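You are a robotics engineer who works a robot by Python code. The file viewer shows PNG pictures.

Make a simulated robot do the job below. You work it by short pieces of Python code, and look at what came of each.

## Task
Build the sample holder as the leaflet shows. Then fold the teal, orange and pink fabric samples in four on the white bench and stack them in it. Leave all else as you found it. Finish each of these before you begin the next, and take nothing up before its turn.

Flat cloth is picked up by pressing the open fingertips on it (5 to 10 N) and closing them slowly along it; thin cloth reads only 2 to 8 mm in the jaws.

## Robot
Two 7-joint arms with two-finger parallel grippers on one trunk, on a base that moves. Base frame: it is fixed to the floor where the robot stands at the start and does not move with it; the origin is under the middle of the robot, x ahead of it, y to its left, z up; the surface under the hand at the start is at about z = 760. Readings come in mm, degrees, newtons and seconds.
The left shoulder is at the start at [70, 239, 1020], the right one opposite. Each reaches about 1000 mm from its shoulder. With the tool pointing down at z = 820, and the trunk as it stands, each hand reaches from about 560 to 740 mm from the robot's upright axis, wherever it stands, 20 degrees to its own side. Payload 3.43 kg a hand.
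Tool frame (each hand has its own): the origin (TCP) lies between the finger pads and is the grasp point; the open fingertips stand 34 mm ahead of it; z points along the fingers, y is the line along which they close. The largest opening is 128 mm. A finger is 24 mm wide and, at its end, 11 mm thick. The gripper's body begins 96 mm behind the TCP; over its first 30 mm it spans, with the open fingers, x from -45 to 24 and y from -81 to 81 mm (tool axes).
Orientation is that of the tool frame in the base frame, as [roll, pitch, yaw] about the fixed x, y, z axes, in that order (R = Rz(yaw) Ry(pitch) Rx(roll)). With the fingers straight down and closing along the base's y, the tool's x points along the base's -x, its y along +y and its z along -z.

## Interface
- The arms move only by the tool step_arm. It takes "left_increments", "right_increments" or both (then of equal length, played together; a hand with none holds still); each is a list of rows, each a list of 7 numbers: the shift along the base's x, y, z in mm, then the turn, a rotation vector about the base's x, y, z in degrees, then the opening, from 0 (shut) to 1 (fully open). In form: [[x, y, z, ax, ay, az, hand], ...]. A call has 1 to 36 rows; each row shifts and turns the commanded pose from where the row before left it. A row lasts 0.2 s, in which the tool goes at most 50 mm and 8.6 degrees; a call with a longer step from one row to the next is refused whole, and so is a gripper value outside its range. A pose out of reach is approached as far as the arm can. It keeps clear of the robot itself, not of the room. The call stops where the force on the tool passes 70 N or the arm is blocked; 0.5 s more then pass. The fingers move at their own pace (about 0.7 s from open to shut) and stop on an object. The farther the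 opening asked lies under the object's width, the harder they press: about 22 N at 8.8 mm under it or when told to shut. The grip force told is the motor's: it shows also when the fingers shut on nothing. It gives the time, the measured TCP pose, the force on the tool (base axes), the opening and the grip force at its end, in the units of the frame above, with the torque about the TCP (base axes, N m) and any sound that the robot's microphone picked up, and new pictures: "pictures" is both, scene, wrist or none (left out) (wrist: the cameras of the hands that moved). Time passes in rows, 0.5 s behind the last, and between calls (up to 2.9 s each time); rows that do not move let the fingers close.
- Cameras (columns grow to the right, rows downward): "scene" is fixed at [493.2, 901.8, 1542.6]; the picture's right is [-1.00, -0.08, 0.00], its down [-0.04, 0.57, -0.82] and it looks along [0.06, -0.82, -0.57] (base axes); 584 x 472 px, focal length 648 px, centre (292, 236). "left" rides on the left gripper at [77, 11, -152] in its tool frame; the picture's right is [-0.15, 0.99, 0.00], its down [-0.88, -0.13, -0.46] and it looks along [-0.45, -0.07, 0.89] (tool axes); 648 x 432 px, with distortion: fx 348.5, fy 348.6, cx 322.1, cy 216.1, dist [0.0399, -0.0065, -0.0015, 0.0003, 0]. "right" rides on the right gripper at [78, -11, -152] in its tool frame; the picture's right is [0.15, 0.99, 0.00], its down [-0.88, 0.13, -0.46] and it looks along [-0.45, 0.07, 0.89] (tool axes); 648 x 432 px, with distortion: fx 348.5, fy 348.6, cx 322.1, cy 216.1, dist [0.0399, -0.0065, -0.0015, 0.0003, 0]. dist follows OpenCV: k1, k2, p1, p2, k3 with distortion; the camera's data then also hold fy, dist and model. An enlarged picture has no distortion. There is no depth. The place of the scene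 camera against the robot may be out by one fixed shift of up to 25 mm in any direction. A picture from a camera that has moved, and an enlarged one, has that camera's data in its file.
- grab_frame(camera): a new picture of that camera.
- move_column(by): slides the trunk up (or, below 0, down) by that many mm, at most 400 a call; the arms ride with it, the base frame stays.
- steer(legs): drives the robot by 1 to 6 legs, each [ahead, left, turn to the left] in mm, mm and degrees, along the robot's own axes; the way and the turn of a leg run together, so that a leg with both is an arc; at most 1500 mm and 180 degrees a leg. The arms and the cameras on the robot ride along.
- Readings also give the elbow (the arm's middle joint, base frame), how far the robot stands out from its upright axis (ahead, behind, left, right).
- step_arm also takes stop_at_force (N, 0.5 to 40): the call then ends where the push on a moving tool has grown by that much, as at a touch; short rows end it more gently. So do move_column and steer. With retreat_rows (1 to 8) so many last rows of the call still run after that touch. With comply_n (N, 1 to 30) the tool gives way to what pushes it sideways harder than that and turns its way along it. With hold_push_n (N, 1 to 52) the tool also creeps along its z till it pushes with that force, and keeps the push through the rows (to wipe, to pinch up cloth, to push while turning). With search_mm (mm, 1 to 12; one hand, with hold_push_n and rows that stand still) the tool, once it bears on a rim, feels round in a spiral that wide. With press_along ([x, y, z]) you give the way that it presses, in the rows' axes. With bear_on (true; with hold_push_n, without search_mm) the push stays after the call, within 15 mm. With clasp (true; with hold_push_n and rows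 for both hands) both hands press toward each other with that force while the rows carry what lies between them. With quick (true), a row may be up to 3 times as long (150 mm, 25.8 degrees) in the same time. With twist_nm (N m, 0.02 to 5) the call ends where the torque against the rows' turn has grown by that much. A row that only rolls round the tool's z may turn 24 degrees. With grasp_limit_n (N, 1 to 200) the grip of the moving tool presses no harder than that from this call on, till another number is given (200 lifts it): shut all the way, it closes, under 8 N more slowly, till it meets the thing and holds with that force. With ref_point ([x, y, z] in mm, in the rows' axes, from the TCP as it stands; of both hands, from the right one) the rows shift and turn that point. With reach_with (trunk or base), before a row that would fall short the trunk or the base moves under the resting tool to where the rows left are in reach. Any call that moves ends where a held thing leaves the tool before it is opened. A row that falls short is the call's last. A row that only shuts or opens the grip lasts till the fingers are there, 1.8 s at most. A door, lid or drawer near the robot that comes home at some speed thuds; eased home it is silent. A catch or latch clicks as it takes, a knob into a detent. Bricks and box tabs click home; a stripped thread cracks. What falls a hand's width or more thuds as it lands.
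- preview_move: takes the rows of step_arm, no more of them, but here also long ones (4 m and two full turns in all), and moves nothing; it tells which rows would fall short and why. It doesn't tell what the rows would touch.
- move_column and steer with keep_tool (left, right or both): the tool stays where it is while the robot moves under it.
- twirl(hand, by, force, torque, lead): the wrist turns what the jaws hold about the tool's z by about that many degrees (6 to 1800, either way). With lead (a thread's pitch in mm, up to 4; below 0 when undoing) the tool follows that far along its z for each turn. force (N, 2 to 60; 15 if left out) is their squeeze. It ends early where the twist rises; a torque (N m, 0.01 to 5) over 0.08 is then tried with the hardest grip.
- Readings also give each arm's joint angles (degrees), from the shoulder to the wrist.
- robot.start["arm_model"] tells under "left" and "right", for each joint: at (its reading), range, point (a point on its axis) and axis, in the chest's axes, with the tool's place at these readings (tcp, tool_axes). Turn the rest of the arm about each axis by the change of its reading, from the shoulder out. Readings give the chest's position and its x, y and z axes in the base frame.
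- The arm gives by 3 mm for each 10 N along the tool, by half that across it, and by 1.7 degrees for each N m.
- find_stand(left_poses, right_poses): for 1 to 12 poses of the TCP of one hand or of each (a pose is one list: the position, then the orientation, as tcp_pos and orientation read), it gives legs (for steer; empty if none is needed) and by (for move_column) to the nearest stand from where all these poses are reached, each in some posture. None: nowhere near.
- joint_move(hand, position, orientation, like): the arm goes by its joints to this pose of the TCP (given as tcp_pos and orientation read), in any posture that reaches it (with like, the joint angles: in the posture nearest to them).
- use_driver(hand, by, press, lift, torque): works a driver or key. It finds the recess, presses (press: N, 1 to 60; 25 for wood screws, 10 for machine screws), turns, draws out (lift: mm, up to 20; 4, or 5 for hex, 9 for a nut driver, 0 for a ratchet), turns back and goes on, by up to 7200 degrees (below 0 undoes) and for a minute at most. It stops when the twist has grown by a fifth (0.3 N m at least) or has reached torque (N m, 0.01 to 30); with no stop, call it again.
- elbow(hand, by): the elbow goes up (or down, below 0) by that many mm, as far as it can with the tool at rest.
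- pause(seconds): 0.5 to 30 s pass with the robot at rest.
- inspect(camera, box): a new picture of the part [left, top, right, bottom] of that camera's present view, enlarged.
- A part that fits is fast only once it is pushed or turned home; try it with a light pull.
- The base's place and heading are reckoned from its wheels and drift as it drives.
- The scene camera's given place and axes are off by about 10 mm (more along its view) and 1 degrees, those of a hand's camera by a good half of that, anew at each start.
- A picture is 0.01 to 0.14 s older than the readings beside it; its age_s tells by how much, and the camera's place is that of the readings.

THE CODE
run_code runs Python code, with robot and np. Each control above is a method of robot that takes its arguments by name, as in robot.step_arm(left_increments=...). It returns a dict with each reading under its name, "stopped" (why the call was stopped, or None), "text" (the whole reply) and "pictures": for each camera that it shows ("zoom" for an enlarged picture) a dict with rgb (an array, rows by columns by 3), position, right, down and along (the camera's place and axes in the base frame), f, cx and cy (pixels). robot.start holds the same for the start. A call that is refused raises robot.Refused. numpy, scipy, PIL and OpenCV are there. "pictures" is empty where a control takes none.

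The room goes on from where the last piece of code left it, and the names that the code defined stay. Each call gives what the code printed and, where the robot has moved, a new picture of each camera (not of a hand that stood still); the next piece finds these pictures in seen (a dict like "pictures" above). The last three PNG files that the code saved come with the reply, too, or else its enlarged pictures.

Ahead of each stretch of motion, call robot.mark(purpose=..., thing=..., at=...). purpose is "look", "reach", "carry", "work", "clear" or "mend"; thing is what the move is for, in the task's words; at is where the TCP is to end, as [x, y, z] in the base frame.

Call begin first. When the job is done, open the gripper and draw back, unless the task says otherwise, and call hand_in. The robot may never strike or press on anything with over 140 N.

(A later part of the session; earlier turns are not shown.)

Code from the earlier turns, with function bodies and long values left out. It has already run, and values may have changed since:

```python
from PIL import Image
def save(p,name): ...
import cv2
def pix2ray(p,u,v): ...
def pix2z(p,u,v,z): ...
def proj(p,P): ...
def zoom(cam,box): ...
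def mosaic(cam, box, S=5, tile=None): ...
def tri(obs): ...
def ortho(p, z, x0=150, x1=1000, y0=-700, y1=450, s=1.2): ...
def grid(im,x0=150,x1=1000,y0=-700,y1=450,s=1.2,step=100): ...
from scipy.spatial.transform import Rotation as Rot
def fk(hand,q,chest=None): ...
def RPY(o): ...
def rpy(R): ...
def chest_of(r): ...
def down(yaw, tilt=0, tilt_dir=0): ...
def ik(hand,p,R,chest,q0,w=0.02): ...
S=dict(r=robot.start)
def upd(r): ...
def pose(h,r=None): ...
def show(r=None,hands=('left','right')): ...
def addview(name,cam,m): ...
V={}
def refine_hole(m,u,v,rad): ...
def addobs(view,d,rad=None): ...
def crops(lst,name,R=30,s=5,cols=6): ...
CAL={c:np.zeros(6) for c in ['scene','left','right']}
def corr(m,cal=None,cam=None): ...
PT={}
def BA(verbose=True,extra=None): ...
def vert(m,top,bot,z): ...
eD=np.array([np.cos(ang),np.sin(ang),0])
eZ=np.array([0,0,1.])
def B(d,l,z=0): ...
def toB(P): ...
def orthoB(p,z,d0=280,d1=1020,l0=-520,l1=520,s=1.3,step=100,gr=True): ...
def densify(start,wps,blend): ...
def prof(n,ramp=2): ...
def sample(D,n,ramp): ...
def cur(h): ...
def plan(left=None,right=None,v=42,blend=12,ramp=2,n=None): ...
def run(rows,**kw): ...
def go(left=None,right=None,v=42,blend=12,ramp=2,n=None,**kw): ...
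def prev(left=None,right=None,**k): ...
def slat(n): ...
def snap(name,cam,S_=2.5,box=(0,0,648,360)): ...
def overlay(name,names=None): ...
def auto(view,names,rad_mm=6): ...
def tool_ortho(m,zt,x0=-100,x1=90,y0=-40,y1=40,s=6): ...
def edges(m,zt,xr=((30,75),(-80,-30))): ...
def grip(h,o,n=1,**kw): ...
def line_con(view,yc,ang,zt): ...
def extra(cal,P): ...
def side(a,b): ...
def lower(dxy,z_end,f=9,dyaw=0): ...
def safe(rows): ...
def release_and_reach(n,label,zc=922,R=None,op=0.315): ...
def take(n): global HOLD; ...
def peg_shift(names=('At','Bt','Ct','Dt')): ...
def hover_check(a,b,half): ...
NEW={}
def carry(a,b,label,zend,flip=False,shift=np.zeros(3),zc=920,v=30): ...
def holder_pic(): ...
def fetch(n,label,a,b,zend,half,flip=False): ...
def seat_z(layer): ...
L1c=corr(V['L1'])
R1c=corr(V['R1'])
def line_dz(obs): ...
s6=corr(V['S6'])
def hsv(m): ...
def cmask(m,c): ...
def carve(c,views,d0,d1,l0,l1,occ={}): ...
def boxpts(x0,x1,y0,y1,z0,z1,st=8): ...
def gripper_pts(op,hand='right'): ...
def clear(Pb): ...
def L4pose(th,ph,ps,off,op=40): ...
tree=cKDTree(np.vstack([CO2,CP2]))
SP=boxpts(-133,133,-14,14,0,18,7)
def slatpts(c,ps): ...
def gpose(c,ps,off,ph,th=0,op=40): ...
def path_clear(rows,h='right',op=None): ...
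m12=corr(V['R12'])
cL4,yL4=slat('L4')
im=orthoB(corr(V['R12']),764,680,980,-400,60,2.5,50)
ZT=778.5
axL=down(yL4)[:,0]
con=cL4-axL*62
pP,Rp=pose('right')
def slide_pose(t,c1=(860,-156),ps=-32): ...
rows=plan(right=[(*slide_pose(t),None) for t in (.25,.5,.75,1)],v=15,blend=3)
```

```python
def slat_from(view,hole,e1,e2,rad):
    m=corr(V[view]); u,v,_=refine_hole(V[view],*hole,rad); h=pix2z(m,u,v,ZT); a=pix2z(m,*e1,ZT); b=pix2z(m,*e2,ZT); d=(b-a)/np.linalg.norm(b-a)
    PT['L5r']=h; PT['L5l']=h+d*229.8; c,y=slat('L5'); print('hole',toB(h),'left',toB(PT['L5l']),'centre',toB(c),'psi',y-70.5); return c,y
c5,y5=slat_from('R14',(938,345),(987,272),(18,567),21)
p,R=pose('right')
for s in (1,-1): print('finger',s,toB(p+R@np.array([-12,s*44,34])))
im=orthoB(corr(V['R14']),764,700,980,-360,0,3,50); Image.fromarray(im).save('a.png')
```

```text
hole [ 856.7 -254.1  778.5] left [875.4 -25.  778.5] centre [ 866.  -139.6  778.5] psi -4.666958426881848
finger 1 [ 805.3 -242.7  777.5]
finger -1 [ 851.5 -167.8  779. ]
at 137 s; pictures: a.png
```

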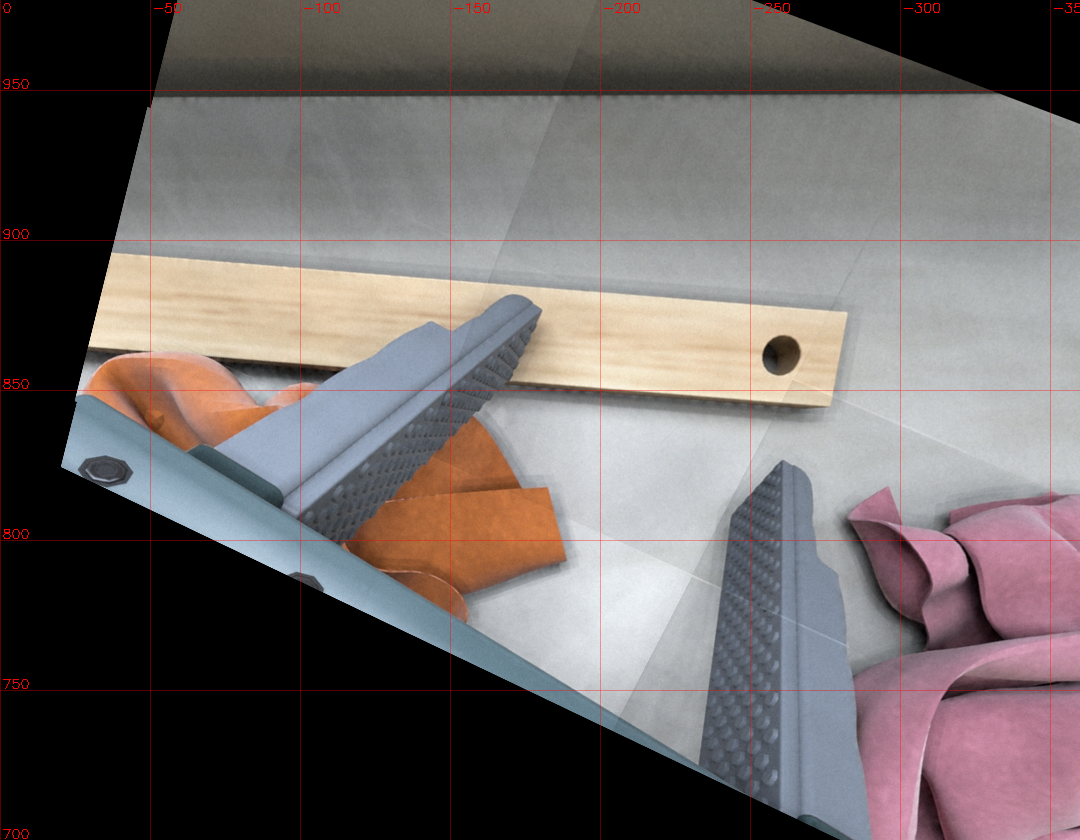

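```python
def clear(Pb):
    dd=895-Pb[:,0]; dz=np.maximum(929-Pb[:,2],Pb[:,2]-963); sill=np.where((dd>0)&(dz>0),np.hypot(dd,dz),np.maximum(dd,dz))
    return sill.min(),(953-Pb[:,0]).min(),tree.query(Pb)[0].min()
def g5(th,ph,ps,off,op):
    ax0=down(y5)[:,0]; R=down(y5+ps); ax=R[:,0].copy(); R=Rot.from_rotvec(R[:,1]*np.radians(ph)).as_matrix()@R; R=Rot.from_rotvec(-ax*np.radians(th)).as_matrix()@R
    tips=np.array([[x,y,34] for x in (-12,12) for y in (-op/2-8,op/2+8)])@R.T; low=tips[np.argmin(tips[:,2])]
    p=c5+ax0*off-R@np.array([-4*min(1,ph/30),0,27]); p[2]=762.7-low[2]; return p,R
res=[]
GP=gripper_pts(46)
for th in range(0,17,2):
    for ph in range(0,46,5):
        for ps in (0,-5,-10,-15):
            for off in (-55,-65,-80):
                p,R=g5(th,ph,ps,off,46); res.append((th,ph,ps,off,*clear(toB(GP@R.T+p))))
res=np.array(res); ok=res[(res[:,4]>10)&(res[:,6]>5)]
for th in range(0,17,2):
    s=ok[ok[:,0]==th]; s=s[np.argsort(s[:,1]-s[:,2]*1.0-s[:,3]*.3)][:4]
    if len(s): print(s)
```

```text
[[  0.   45.  -10.  -55.   12.9  44.6   8.8]
 [  0.   45.  -10.  -65.   12.9  45.4  11.5]
 [  0.   45.  -15.  -55.   14.2  51.9   8.4]
 [  0.   45.  -10.  -80.   12.9  46.7  11.7]]
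[[  2.   45.  -15.  -55.   14.4  54.2   8.8]
 [  2.   45.  -15.  -65.   15.   55.    7.6]
 [  2.   45.  -15.  -80.   16.   56.2   5.5]]
[[  4.   40.  -15.  -55.   10.6  54.2   9. ]
 [  4.   40.  -15.  -65.   11.4  55.   13.6]
 [  4.   45.  -15.  -55.   16.9  54.5   9.2]
 [  4.   40.  -15.  -80.   12.5  56.2   9.6]]
[[  6.   40.  -15.  -55.   14.5  54.5   9.3]
 [  6.   45.  -10.  -55.   11.1  55.3   8.1]
 [  6.   35.  -15.  -80.   10.7  56.2  14. ]
 [  6.   40.  -15.  -65.   15.2  55.3  12.3]]
[[  8.   35.  -15.  -55.   12.6  54.4   9.5]
 [  8.   40.  -10.  -55.   10.5  55.3   9.7]
 [  8.   35.  -15.  -65.   13.3  55.3  13.6]
 [  8.   40.  -10.  -65.   11.2  56.1  10.5]]
[[ 10.   30.  -15.  -55.   11.7  54.4   9.8]
 [ 10.   35.  -10.  -55.   10.2  55.3  10.2]
 [ 10.   30.  -15.  -65.   12.3  55.2  13.7]
 [ 10.   35.  -10.  -65.   10.9  56.1  14. ]]
[[ 12.   25.  -15.  -55.   11.4  54.5  10.2]
 [ 12.   30.  -10.  -55.   10.6  55.3  10.3]
 [ 12.   25.  -15.  -65.   12.2  55.3  13.4]
 [ 12.   30.  -10.  -65.   11.3  56.1  13.4]]
[[ 14.   20.  -15.  -55.   11.1  54.6  10.3]
 [ 14.   25.  -10.  -55.   11.7  55.3  10. ]
 [ 14.   30.   -5.  -55.   10.4  56.5  10.3]
 [ 14.   25.   -5.  -80.   10.7  58.2  18.5]]
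[[ 16.   15.  -10.  -55.   10.2  55.1   9.8]
 [ 16.   20.   -5.  -55.   10.6  56.1   9.4]
 [ 16.   20.    0.  -80.   10.7  58.8  21.7]
 [ 16.   15.   -5.  -80.   11.   57.8  22.7]]
at 137 s; pictures: none, as the robot has not moved
```

```python
def slat_clear(P,c,y):
    q=(P-c)@down(y); q[:,2]-=9; e=np.abs(q)-[133,14,9]; return (np.linalg.norm(np.maximum(e,0),axis=1)+np.minimum(e.max(1),0)).min()
def path_eval(wps,blend,op=None,start=None):
    pp,qq,oo=densify(start or cur('right'),wps,blend); out=[]
    for i in list(range(0,len(pp),6))+[len(pp)-1]:
        P=gripper_pts(op or oo[i]*128)@Rot.from_quat(qq[i]).as_matrix().T+pp[i]; out.append((*clear(toB(P)),slat_clear(P,c5,y5),P[:,2].min()))
    return np.array(out)
OP=50/128
pG,RG=g5(2,45,-14,-55,50)
pA,RA=g5(14,42,-14,-55,50); pA=pA+[0,0,16]
pB,RB=g5(22,34,-28,-55,50); pB=pB+[0,0,26]-eD*8
p,R=pose('right')
W=[(p+[0,0,22],None,None),(B(832,-205,838),down(-10,40,-10),.5),(pB,RB,OP),(pA,RA,OP),(pG,RG,OP)]
E=path_eval(W,5); print(E[::2]); print(E[3:].min(0)); rows=plan(right=W,v=28,blend=5); print(len(rows['right']),safe(rows))
print(toB(pG),rpy(RG))
```

```text
[[ 77.8  82.6  24.1   0.5 777.4]
 [ 81.8  82.6  32.   12.4 789.3]
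 [ 82.4  82.7  34.6  21.3 798.3]
 [ 84.2  83.1  35.5  22.6 799.7]
 [ 86.2  83.7  35.9  22.8 800. ]
 [ 87.   84.2  36.3  23.  800.2]
 [ 87.2  84.8  37.   23.2 800.5]
 [ 87.5  85.5  36.4  23.4 800.7]
 [ 87.7  86.2  35.9  23.6 801. ]
 [ 88.   86.9  35.4  23.8 801.3]
 [ 88.2  87.6  34.9  24.  801.5]
 [ 88.5  88.4  34.5  24.3 801.8]
 [ 88.7  89.2  34.2  24.6 802. ]
 [ 89.   90.   33.9  25.  802.3]
 [ 89.2  90.9  33.7  25.4 802.5]
 [ 89.4  91.7  33.6  25.  802.7]
 [ 89.7  92.6  33.4  24.8 803. ]
 [ 89.7  92.9  33.1  24.8 803.2]
 [ 88.8  90.6  32.9  25.  803.5]
 [ 87.9  88.3  32.7  25.2 803.7]
 [ 87.1  86.1  31.9  25.4 803.9]
 [ 86.3  84.   31.3  25.7 804.1]
 [ 86.1  82.2  31.   26.  803.7]
 [ 85.9  80.7  30.5  26.4 802.8]
 [ 84.2  79.3  30.1  26.6 802. ]
 [ 82.7  77.9  29.4  26.2 801.1]
 [ 81.1  76.5  28.8  25.8 800.3]
 [ 79.7  75.3  28.3  25.4 799.5]
 [ 78.2  74.   27.8  25.1 798.7]
 [ 76.8  72.9  27.1  24.7 797.9]
 [ 75.5  71.8  26.2  24.4 797.2]
 [ 74.2  70.8  25.4  24.  796.4]
 [ 72.8  69.8  24.6  23.7 795.7]
 [ 70.9  68.9  23.9  23.3 795. ]
 [ 69.1  68.1  23.4  22.9 794.3]
 [ 67.3  67.3  22.9  22.6 793.6]
 [ 65.6  66.6  22.5  22.2 792.9]
 [ 63.9  65.9  22.2  21.8 792.3]
 [ 62.3  65.4  22.   21.4 791.7]
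 [ 60.8  64.9  21.8  21.1 791.1]
 [ 59.2  64.4  21.7  20.6 790.5]
 [ 57.8  64.   21.6  20.2 790. ]
 [ 56.4  63.7  21.6  19.8 789.4]
 [ 55.1  63.5  21.8  19.4 788.9]
 [ 53.8  63.3  22.   18.9 788.4]
 [ 52.6  63.1  22.3  18.4 787.9]
 [ 50.8  62.8  22.5  17.7 787.3]
 [ 47.6  61.7  22.2  16.5 786.3]
 [ 44.1  60.6  21.8  15.3 785.2]
 [ 40.5  59.6  21.2  14.  784.2]
 [ 36.9  58.6  20.   12.8 783.1]
 [ 33.3  57.7  18.4  11.7 782.1]
 [ 29.6  56.8  18.6  10.6 781.1]
 [ 26.1  56.   18.2   9.6 780.1]
 [ 22.9  55.2  17.5   8.6 779.1]
 [ 20.4  54.5  15.8   7.8 778. ]
 [ 19.3  54.   14.8   7.8 775.7]
 [ 18.3  53.6  13.6   8.  772.9]
 [ 17.   53.2  11.3   8.  770.3]
 [ 15.6  52.9   9.4   7.9 767.7]
 [ 13.7  52.6   8.    7.4 765.1]
 [ 12.9  52.4   7.1   6.5 762.6]]
[ 12.6  52.4   7.1   6.5 762.6]
26 True
[ 855.6 -209.5  796.4] [177.2 -45.   53.8]
at 137 s; pictures: scene
```

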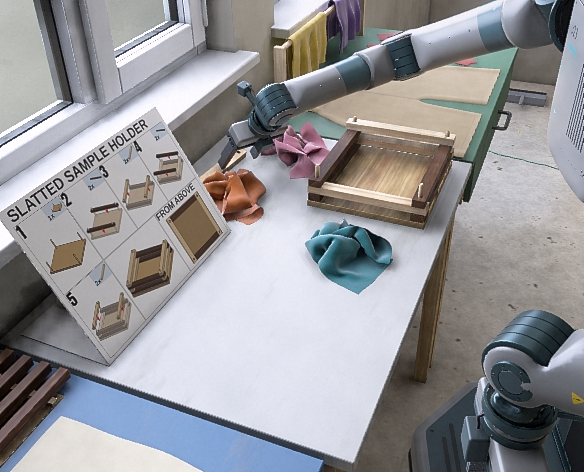

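```python
print('rack post',toB(pix2z(s6,845,338,768)))
print('wrist',toB(pG-RG[:,2]*236))
robot.mark(purpose='reach',thing='last light slat',at=[float(x) for x in pG])
go(right=W[:-1],v=32,blend=5); show(hands=['right']); print(pA,rpy(RA))
snap('R15','right'); Image.fromarray(overlay('R15',['L5r','L5l'])).save('a.png')
save(addview('S','scene',mosaic('scene',[170,50,330,210],5)),'b.png')
```

```text
rack post [ 862.5 -535.9  768. ]
wrist [ 796.7 -365.8  963.1]
t 141.3 stopped None chest z 1230.4
  right [732.2, -482.6, 815.4] [160.6, -39.9, 64.3] F [0.9, -0.1, 0.7] T [0.0, 0.18, 0.11] open 50.3 grip 0.2 q [55.2, 59.2, -72.2, 68.3, -69.1, 36.1, -69.4] el [278.0, -591.0, 1098.0]
[ 733.6 -479.3  819. ] [161.5 -40.5  64.1]
L5r 814.0 766.7;
at 141 s; pictures: scene, right, a.png, b.png
```

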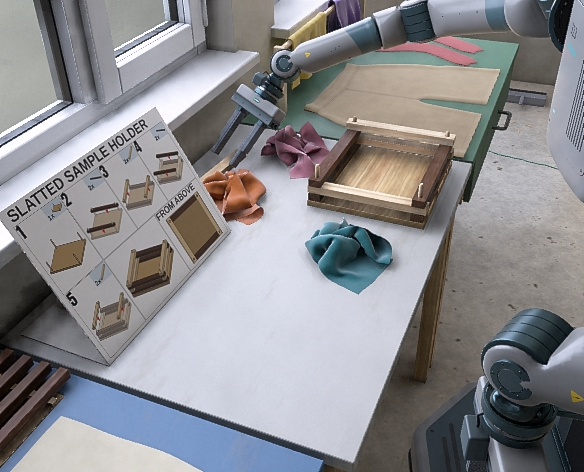

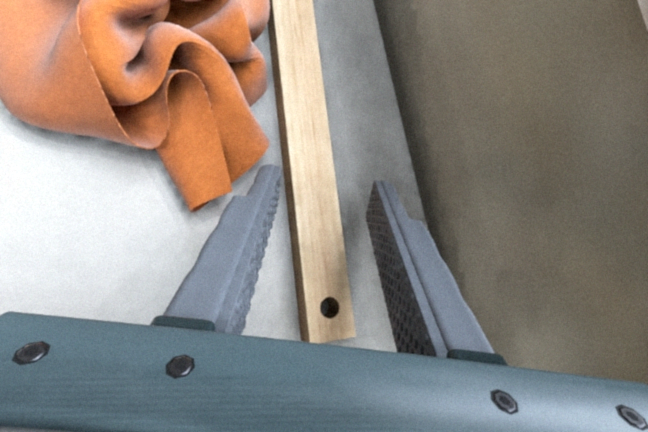

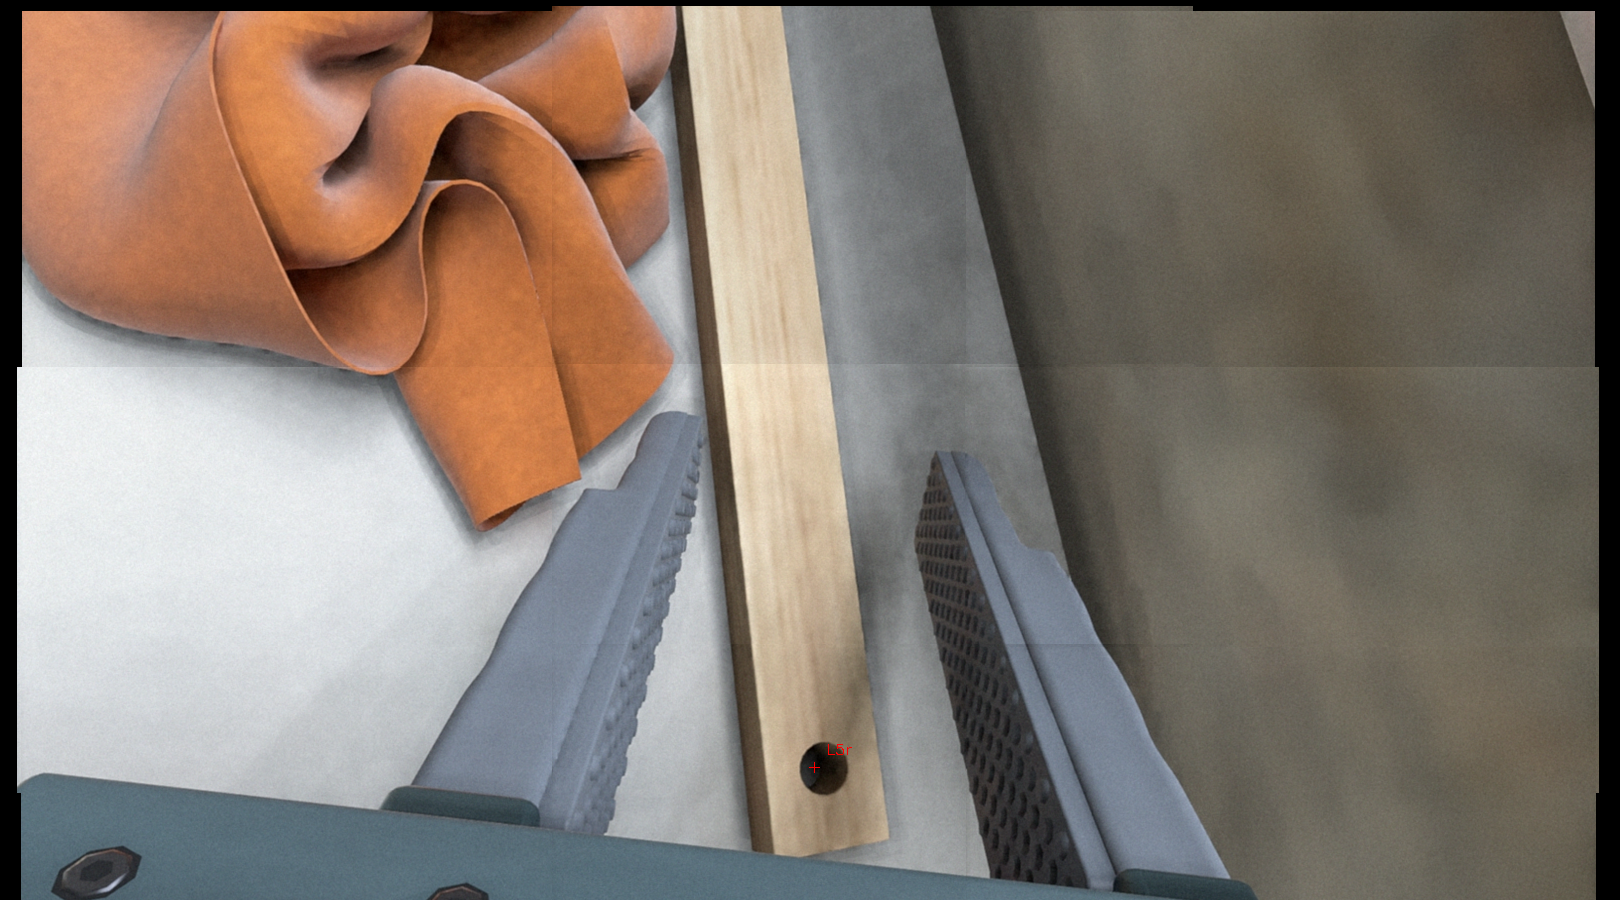

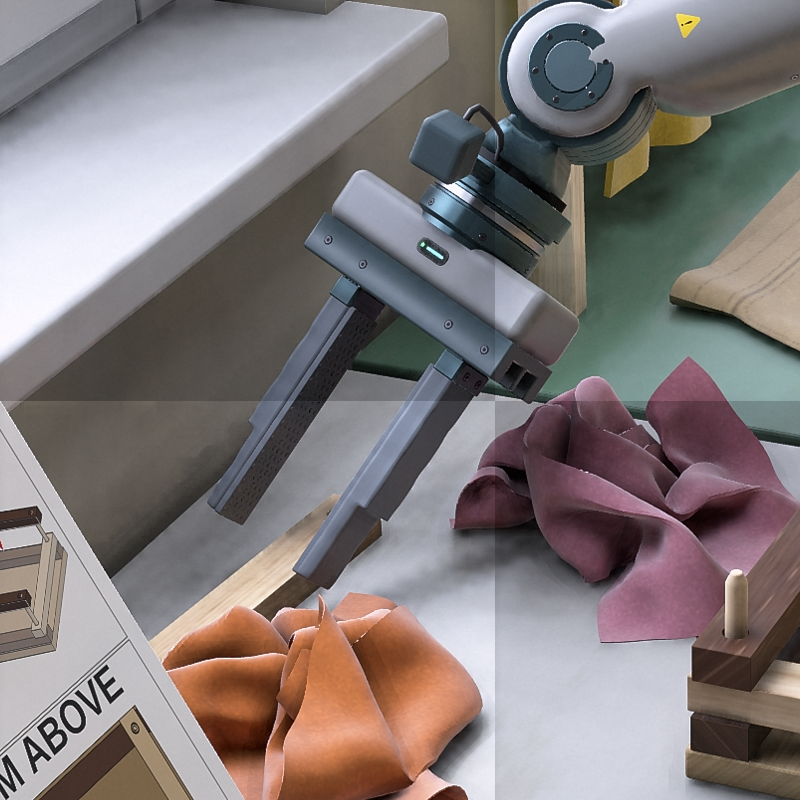

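```python
c5,y5=slat_from('R15',(823,768),(889,838),(781,8),24)
pG,RG=g5(2,45,-14,-55,50); pG=pG+[0,0,0.5]
E=path_eval([(pG,RG,OP)],0); print(E.min(0))
go(right=[(pG,RG,OP)],v=14,stop_at_force=4); show(hands=['right']); print(pG,rpy(RG))
snap('R16','right'); Image.fromarray(overlay('R16',['L5r','L5l'])).save('a.png')
save(addview('S','scene',mosaic('scene',[170,50,330,210],5)),'b.png')
```

```text
hole [ 858.8 -254.9  778.5] left [877.5 -25.9 778.5] centre [ 868.2 -140.4  778.5] psi -4.66813926130267
[ 10.8  50.2   9.3   6.6 763.1]
t 143.1 stopped None chest z 1230.4
  right [738.6, -484.7, 797.6] [176.8, -45.3, 54.2] F [0.7, -0.3, -0.2] T [0.03, 0.08, 0.1] open 50.3 grip 0.1 q [54.4, 51.9, -66.3, 50.3, -56.4, 52.1, -80.1] el [312.0, -558.0, 1074.0]
[ 738.4 -484.6  796.9] [177.2 -45.   53.8]
L5r 850.5 790.3;
at 143 s; pictures: scene, right, a.png, b.png
```

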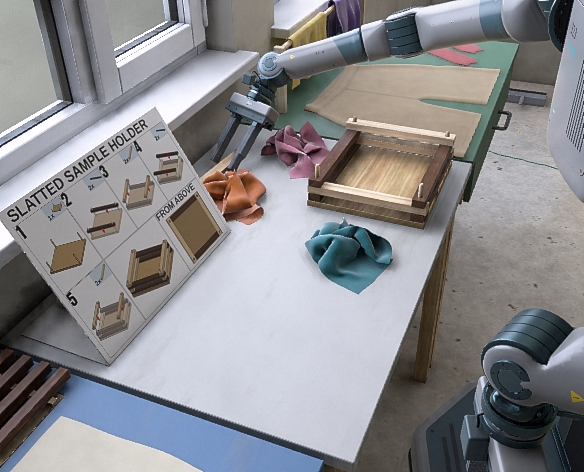

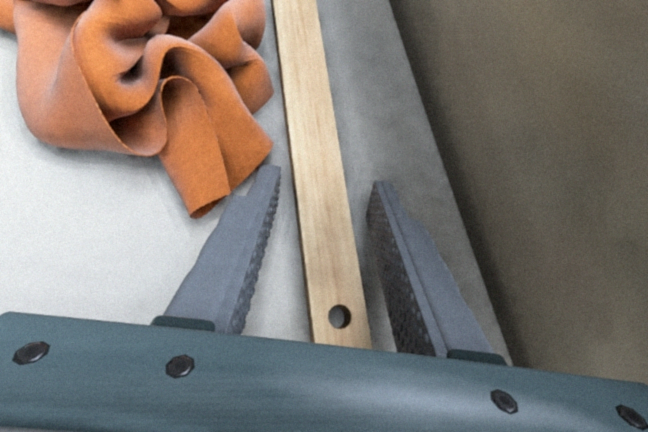

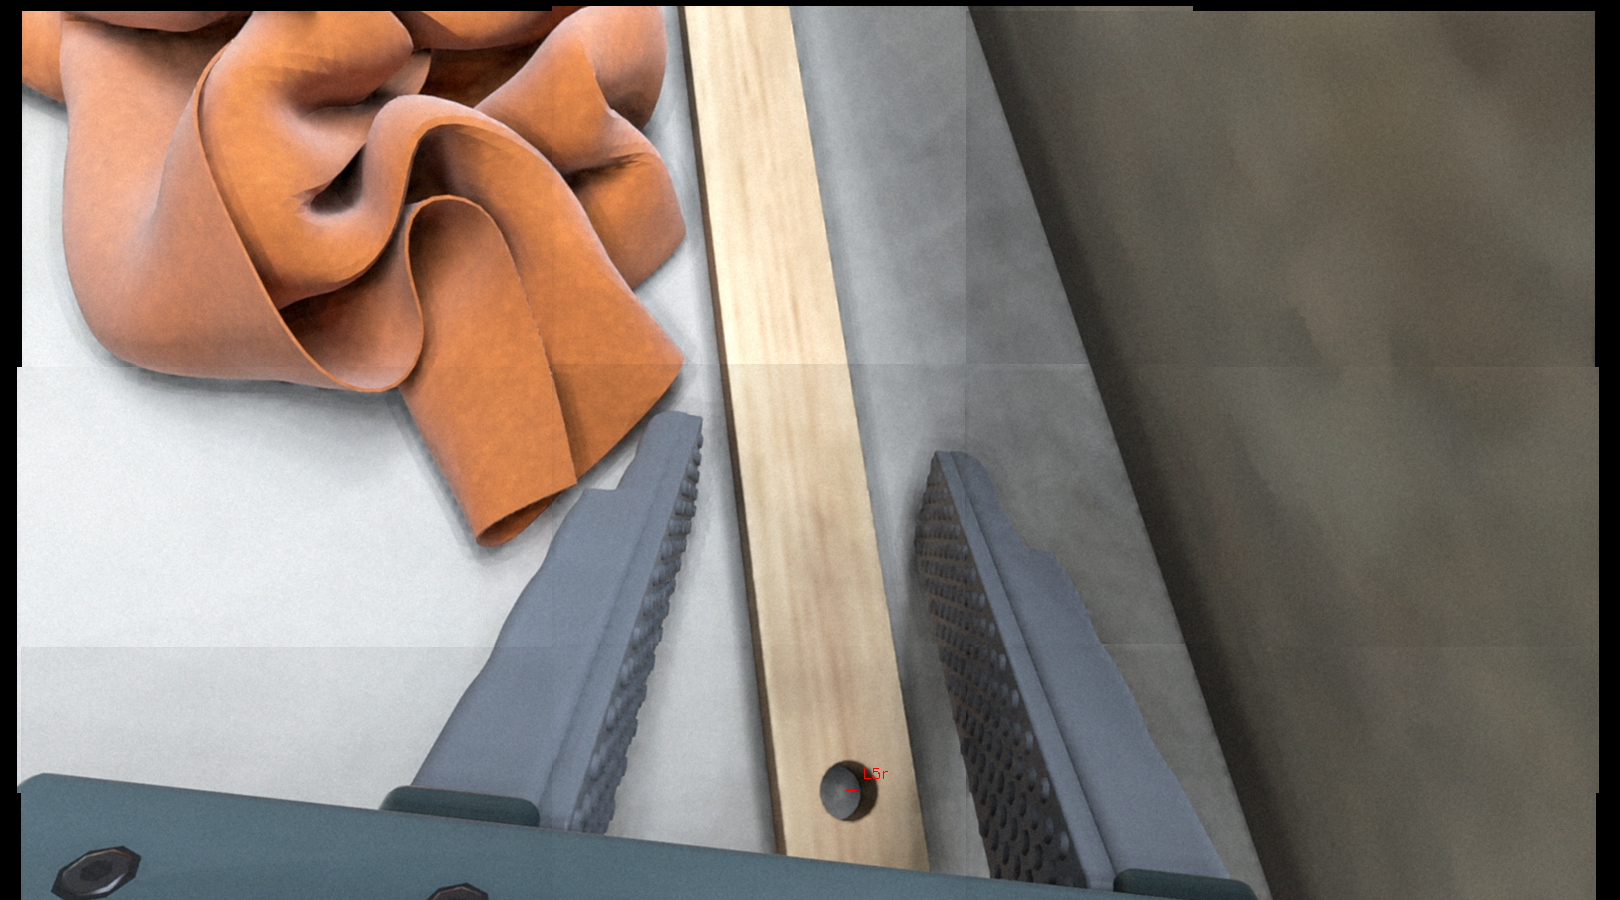

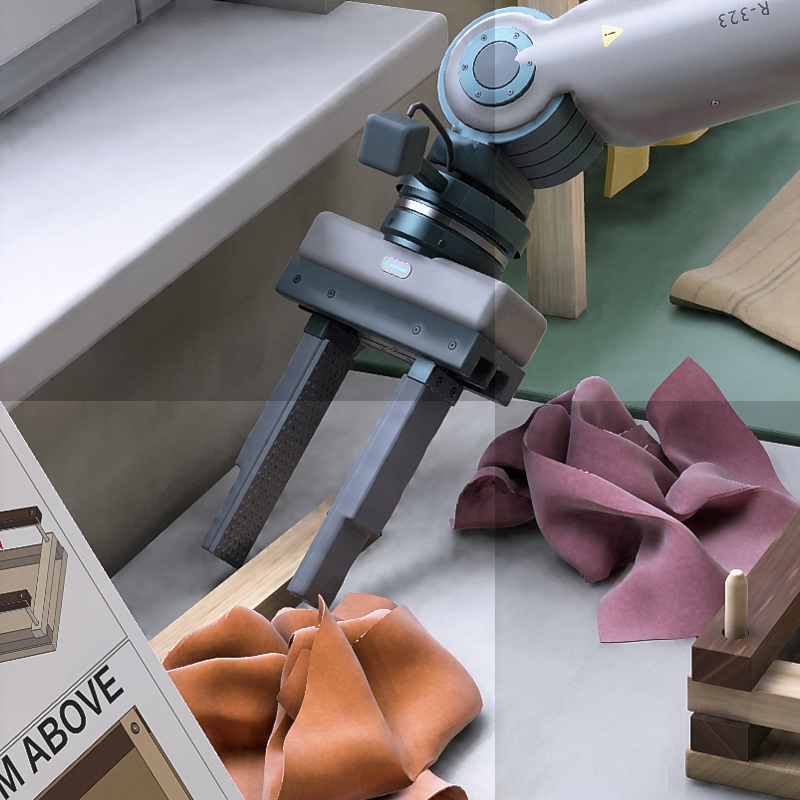

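```python
rows=np.array([[0,0,-1.0,0,0,0,42/128],[0,0,-0.6,0,0,0,35/128],[0,0,0,0,0,0,29/128],[0,0,0,0,0,0,22/128],[0,0,0,0,0,0,0]])
run({'right':rows}); show(hands=['right'])
snap('R17','right'); save(V['R17'],'a.png')
save(addview('S','scene',mosaic('scene',[170,50,330,210],5)),'b.png')
```

```text
t 144.6 stopped None chest z 1230.4
  right [738.3, -484.6, 796.0] [177.0, -45.3, 54.2] F [0.4, -1.5, 0.2] T [0.27, -0.04, 0.12] open 27.2 grip 21.5 q [54.4, 51.7, -66.3, 49.7, -56.3, 52.5, -80.4] el [313.0, -557.0, 1073.0]
at 145 s; pictures: scene, right, a.png, b.png
```

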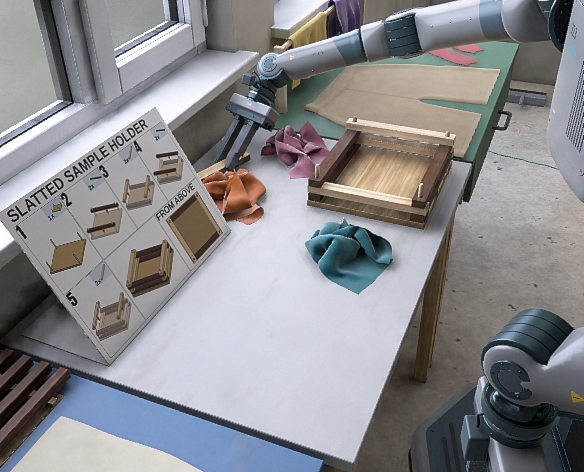

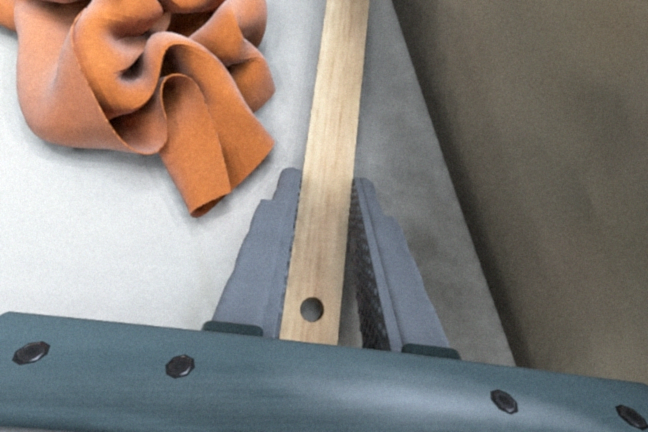

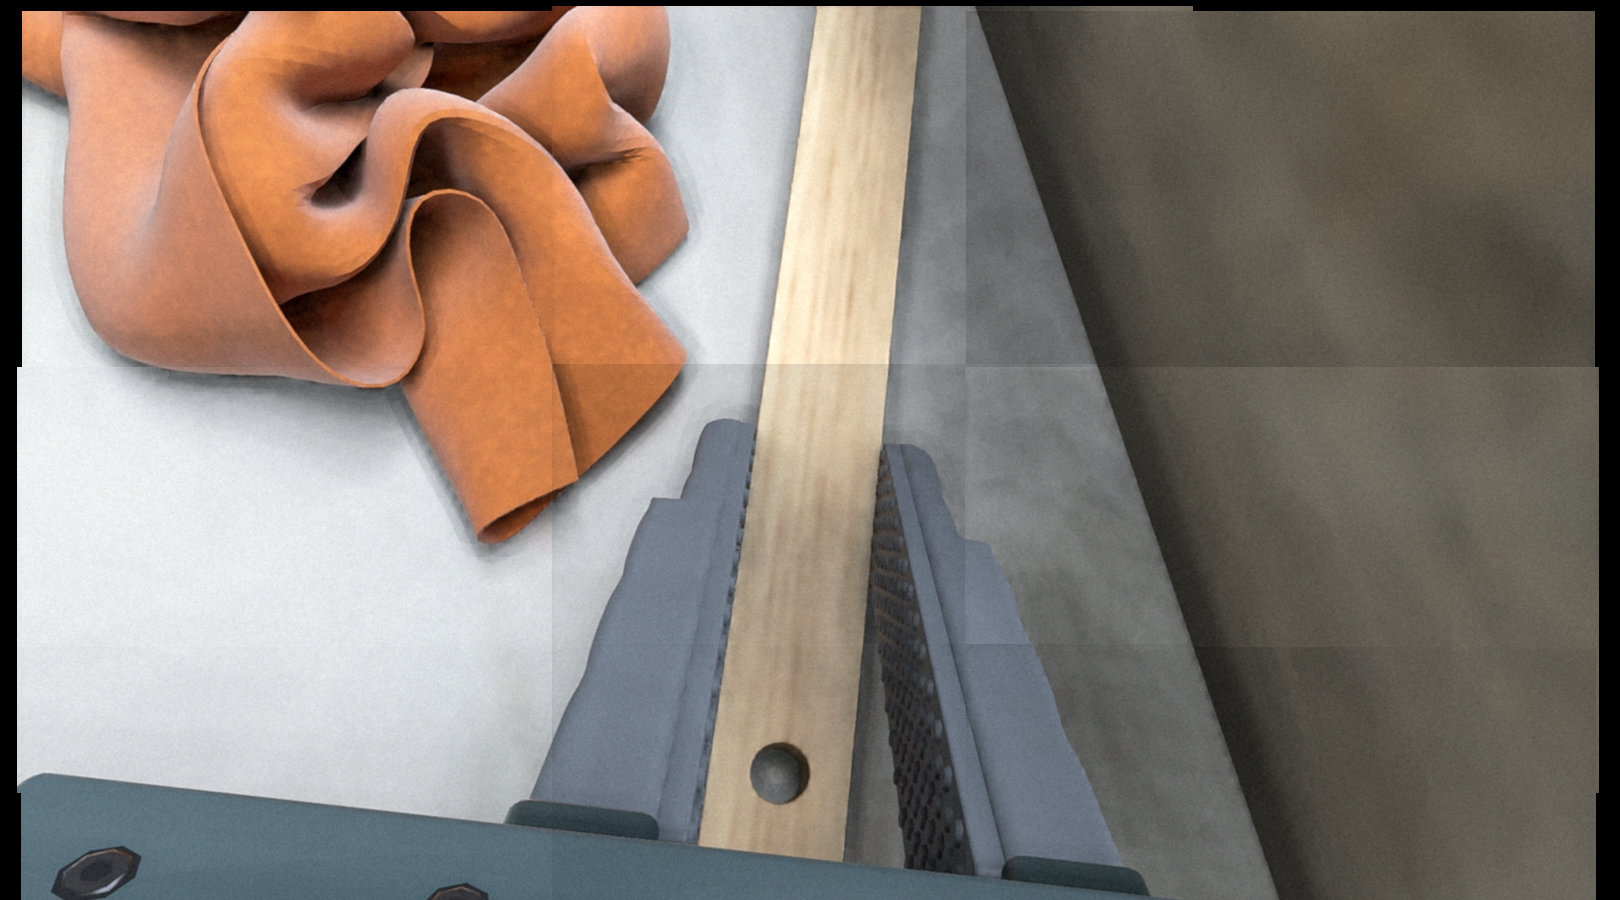

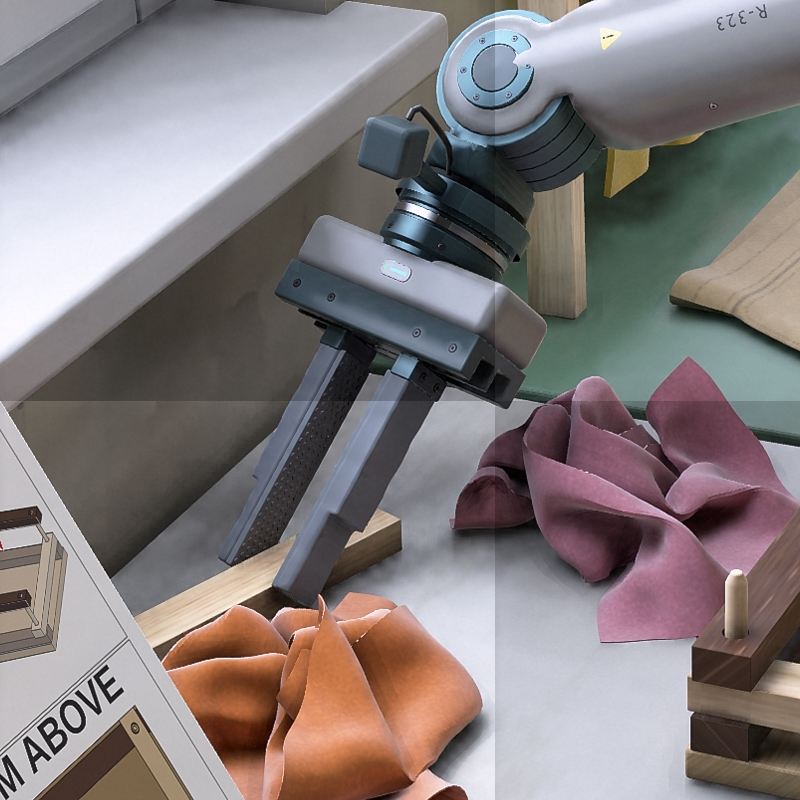

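```python
c5,y5=slat_from('R17',(779,773),(699,846),(817,8),27)
m=corr(V['R17']); a=pix2z(m,843,860,ZT); b=pix2z(m,921,8,ZT); print('other edge',np.degrees(np.arctan2(*(b-a)[1::-1]))-70.5)
p,R=pose('right'); Rs=Rot.from_rotvec(eZ*np.radians(y5)).as_matrix()
# put the slat square to the pads (it may have rolled 2 degrees)
Rrel=Rs.T@R; prel=Rs.T@(p-c5); print('tool in slat frame',prel,rpy(Rrel))
def tool_for(c,yaw,roll=0):
    Rs=Rot.from_euler('xz',[roll,yaw],degrees=True).as_matrix(); return c+Rs@prel,Rs@Rrel
def slat_cloud(c,yaw): return SP@Rot.from_rotvec(eZ*np.radians(yaw)).as_matrix().T+c-[0,0,18]
G28=gripper_pts(28)
for d,l,z,ps in [(880,-143,779,y5-70.5),(872,-150,781,-26),(860,-158,783,-32),(860,-158,820,-32),(860,-158,860,-32),(860,-158,900,-32),(850,-158,840,-35),(820,-160,880,-40)]:
    c=B(d,l,z); pp,RR=tool_for(c,70.5+ps); print((d,l,z,round(ps)),np.round(clear(toB(G28@RR.T+pp))),np.round(clear(toB(slat_cloud(c,70.5+ps)))))
t,ty=side('At','Bt')
for dz in (0,130,200):
    ch=chest_of(S['r']); ch=(ch[0]+[0,0,dz],ch[1])
    for yy in (ty,ty+180):
        for z in (895,850):
            pp,RR=tool_for(np.r_[t[:2],z],yy); best=None
            for q0 in ([50,60,-70,120,-120,60,60],[50,60,-70,100,-60,80,-100],[80,40,-120,90,-60,90,-100],[30,60,-70,130,150,40,-60]):
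                q,e=ik('right',pp,RR,ch,np.array(q0,float))
                if best is None or e<best[1]-.1: best=(q,e)
            print(dz,round(yy),z,'e=%.1f'%best[1],np.round(best[0]),np.round(fk('right',best[0],ch)[2][[3,5]]).tolist())
```

```text
hole [ 845.1 -249.   778.5] left [918.1 -31.1 778.5] centre [ 881.6 -140.1  778.5] psi -18.51862599513231
other edge -18.572672544955935
tool in slat frame [-74.3   0.4  17.5] [177.  -45.3   2.2]
(880, -143, 779, -19) [13. 54. 11.] [150.  17.  21.]
(872, -150, 781, -26) [39. 77.  1.] [148.  10.  13.]
(860, -158, 783, -32) [63. 94.  1.] [146.  11.   5.]
(860, -158, 820, -32) [49. 94. 14.] [109.  11.  10.]
(860, -158, 860, -32) [49. 94. 54.] [69. 11. 24.]
(860, -158, 900, -32) [44. 94. 94.] [29. 11. 46.]
(850, -158, 840, -35) [ 66. 106.  34.] [89. 15. 11.]
(820, -160, 880, -40) [ 94. 140.  64.] [49. 37. 10.]
0 -19 895 e=82.9 [ -30.  -23.  -18.  144.  -63.  -66. -163.] [[-96.0, -62.0, 876.0], [218.0, -97.0, 997.0]]
0 -19 850 e=59.2 [ -30.   -3.  -22.  144.  -52.  -73. -149.] [[-117.0, -206.0, 846.0], [192.0, -136.0, 964.0]]
0 161 895 e=0.0 [  58.   47.  -62.   87.  -71.  115. -117.] [[341.0, -533.0, 1080.0], [636.0, -368.0, 1078.0]]
0 161 850 e=0.0 [  52.   45.  -59.   84.  -77.  115. -121.] [[335.0, -521.0, 1049.0], [636.0, -368.0, 1033.0]]
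130 -19 895 e=2.8 [  -9.   40.  -52.  144.  -30.  -98. -107.] [[33.0, -493.0, 1018.0], [183.0, -195.0, 1075.0]]
130 -19 850 e=0.0 [ -11.   40.  -53.  137.  -31.  -92. -102.] [[26.0, -496.0, 1021.0], [183.0, -197.0, 1033.0]]
130 161 895 e=0.0 [  49.   42.  -64.   76.  -82.  109. -130.] [[335.0, -503.0, 1152.0], [636.0, -368.0, 1078.0]]
130 161 850 e=0.0 [  48.   40.  -66.   70.  -84.  106. -135.] [[337.0, -487.0, 1137.0], [636.0, -368.0, 1033.0]]
200 -19 895 e=0.0 [ -11.   40.  -53.  133.  -32.  -88. -100.] [[21.0, -493.0, 1090.0], [183.0, -197.0, 1078.0]]
200 -19 850 e=0.0 [-13.  38. -52. 126. -34. -81. -97.] [[9.0, -482.0, 1084.0], [183.0, -197.0, 1033.0]]
200 161 895 e=0.0 [  47.   38.  -67.   66.  -86.  104. -138.] [[339.0, -477.0, 1198.0], [636.0, -368.0, 1078.0]]
200 161 850 e=0.1 [  46.   34.  -68.   57.  -88.  101. -143.] [[344.0, -453.0, 1181.0], [636.0, -368.0, 1033.0]]
at 145 s; pictures: none, as the robot has not moved
```

```python
Wp=[((873,-149,783),-25),((862,-161,795),-32)]
W=[(*tool_for(B(*c),70.5+ps),None) for c,ps in Wp]
print(path_eval(W,3,op=28)[:,:3].min(0))
robot.mark(purpose='carry',thing='last light slat onto the left dowels',at=[float(x) for x in tool_for(np.r_[t[:2],850.5],ty+180)[0]])
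go(right=W,v=14,blend=3); show(hands=['right'])
def hole_in_hand(name,guess=(779,773)):
    v=snap(name,'right'); u,w,dia=refine_hole(v,*guess,27); print('hole px',round(u,1),round(w,1),'dia',round(dia,1)); return v
print(refine_hole(V['R17'],779,773,27))
save(hole_in_hand('R18'),'a.png')
save(addview('S','scene',mosaic('scene',[170,50,330,210],5)),'b.png')
```

```text
[12.2 51.9  0.5]
t 146.6 stopped None chest z 1230.2
  right [700.8, -485.8, 812.1] [177.3, -45.2, 40.7] F [0.8, -0.7, -1.9] T [0.14, 0.06, 0.14] open 27.2 grip 22.3 q [53.8, 63.5, -75.0, 73.7, -63.4, 32.0, -54.8] el [252.0, -609.0, 1108.0]
(779.4671630859375, 772.9097900390625, 62.333927154541016)
hole px 780.1 772.9 dia 61.9
at 147 s; pictures: scene, right, a.png, b.png
```

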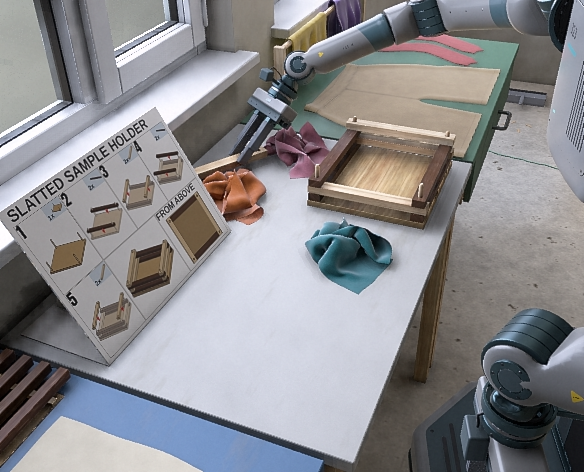

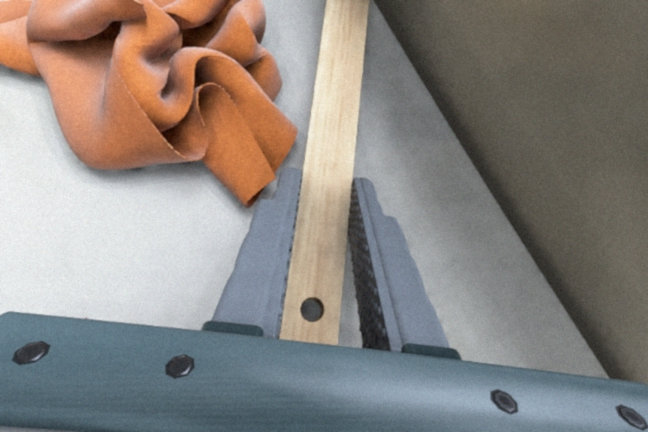

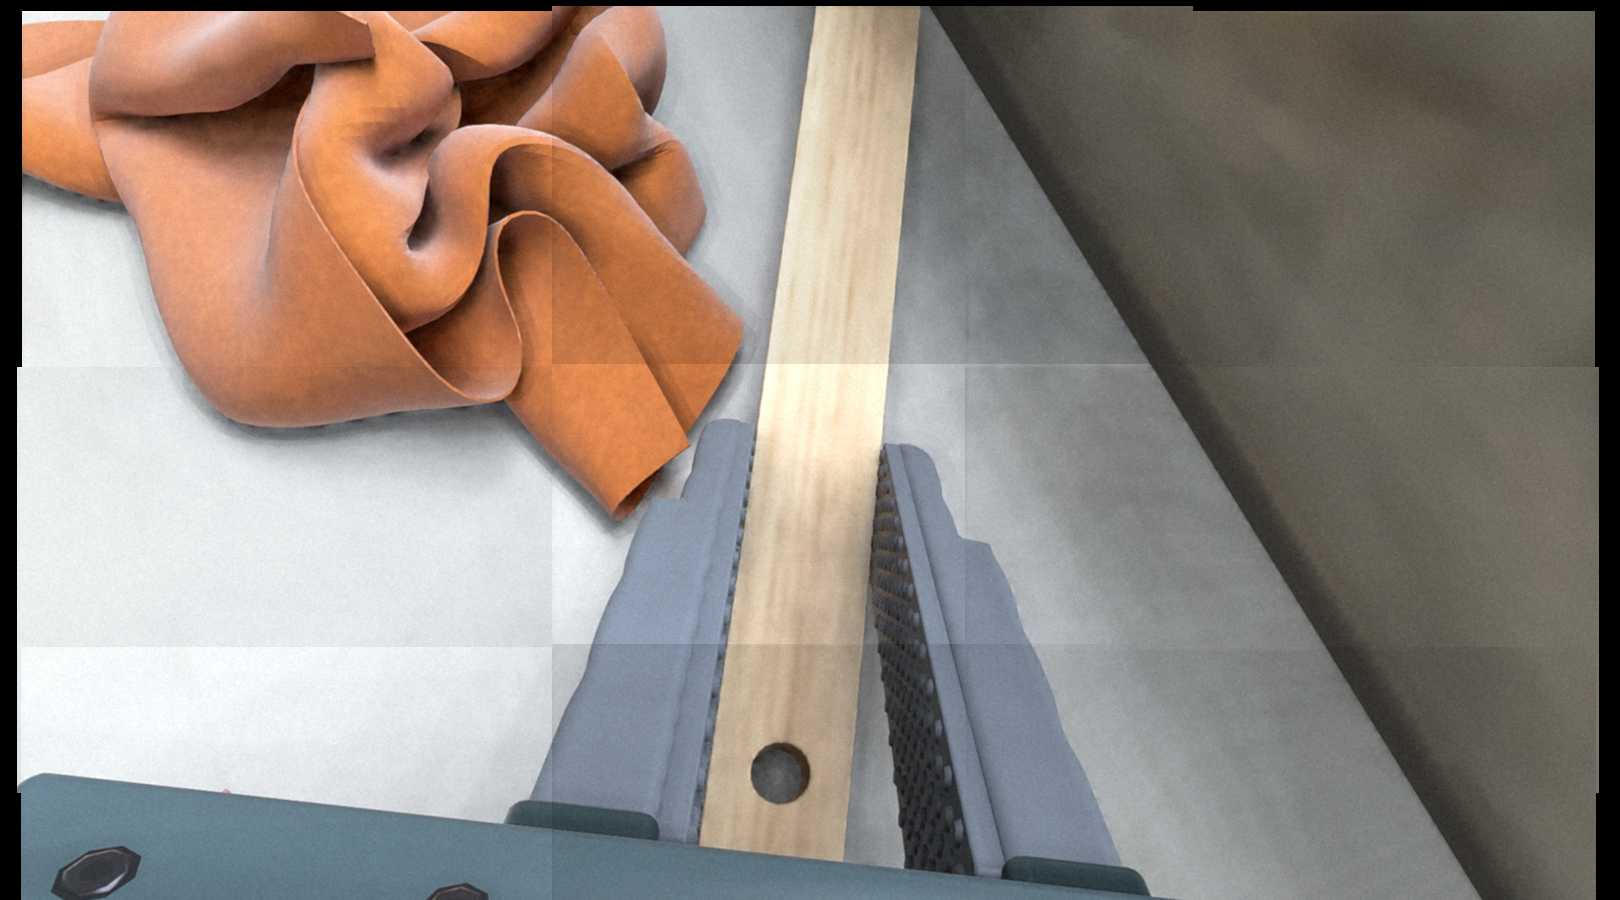

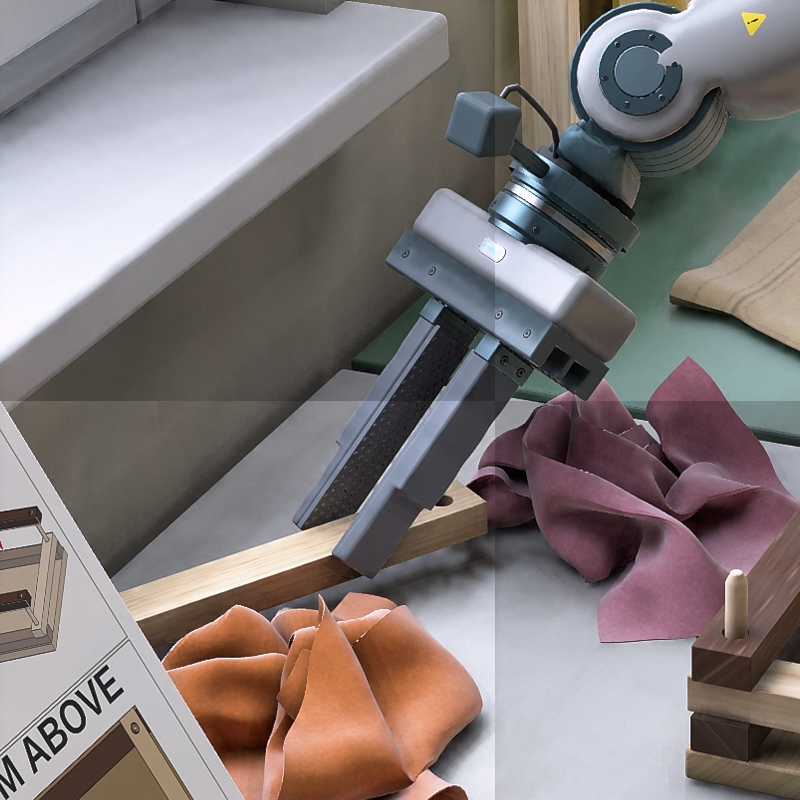

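```python
upd(robot.move_column(by=105)); show(hands=['right'])
t,ty=side('At','Bt'); zt=PT['At'][2]+18+7
W=[(*tool_for(B(770,-168,905),52),None),(*tool_for(B(610,-150,905),115),None),(*tool_for(np.r_[t[:2],902],ty+180),None),(*tool_for(np.r_[t[:2],zt],ty+180),None)]
print(path_eval(W,10,op=28)[:,:3].min(0))
rows=plan(right=W,v=30,blend=10,ramp=3); print(len(rows['right']))
if safe(rows):
    run(rows); show(hands=['right']); print(W[-1][0],rpy(W[-1][1]))
    save(hole_in_hand('R19'),'b.png')
    def hover2():
        m=addview('S','scene',mosaic('scene',[280,95,470,250],6)); mc=corr(m); p,R=pose('right'); Rs=R@Rrel.T; c=p-Rs@prel; im=m['rgb'].copy()
        for sg,n in ((1,'At'),(-1,'Bt')):
            e=c+Rs[:,0]*sg*114.9; u,v=proj(mc,e); rad=6*mc['f']/((e-mc['position'])@mc['along'])
            uu,vv,dia=refine_hole(m,u,v,rad*0.8); h=pix2z(mc,uu,vv,e[2])
            print(n,'kin',toB(e-PT[n]),'seen',toB(h-PT[n])[:2],'dia %.1f'%(dia/rad*6))
            cv2.drawMarker(im,(int(round(uu)),int(round(vv))),(0,255,0),0,8,1); q=PT[n].copy(); q[2]=e[2]; u,v=proj(mc,q); cv2.drawMarker(im,(int(round(u)),int(round(v))),(255,0,0),1,8,1)
        Image.fromarray(im).save('a.png')
    hover2()
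```

```text
t 148.6 stopped None chest z 1334.6
  right [700.7, -486.0, 916.3] [177.3, -45.2, 40.6] F [0.1, -0.8, -1.8] T [0.11, -0.03, 0.08] open 27.2 grip 22.0 q [54.3, 63.6, -76.0, 73.8, -62.8, 31.7, -55.1] el [252.0, -609.0, 1214.0]
[42.5 91.4 34.3]
24
t 153.9 stopped None chest z 1335.1
  right [479.7, -306.0, 906.2] [176.8, -45.4, 162.9] F [3.4, -2.0, 1.6] T [0.15, 0.1, 0.01] open 27.2 grip 22.0 q [59.0, 45.6, -79.3, 79.0, -72.3, 101.4, -129.0] el [350.0, -523.0, 1174.0]
[ 479.6 -307.   904.7] [177.  -45.3 163. ]
hole px 779.5 773.7 dia 62.5
At kin [-0.4  1.9 26.8] seen [1.  0.2] dia 11.8
Bt kin [-0.1  0.8 26.3] seen [0.7 1. ] dia 11.5
at 154 s; pictures: scene, right, left, b.png, a.png
```

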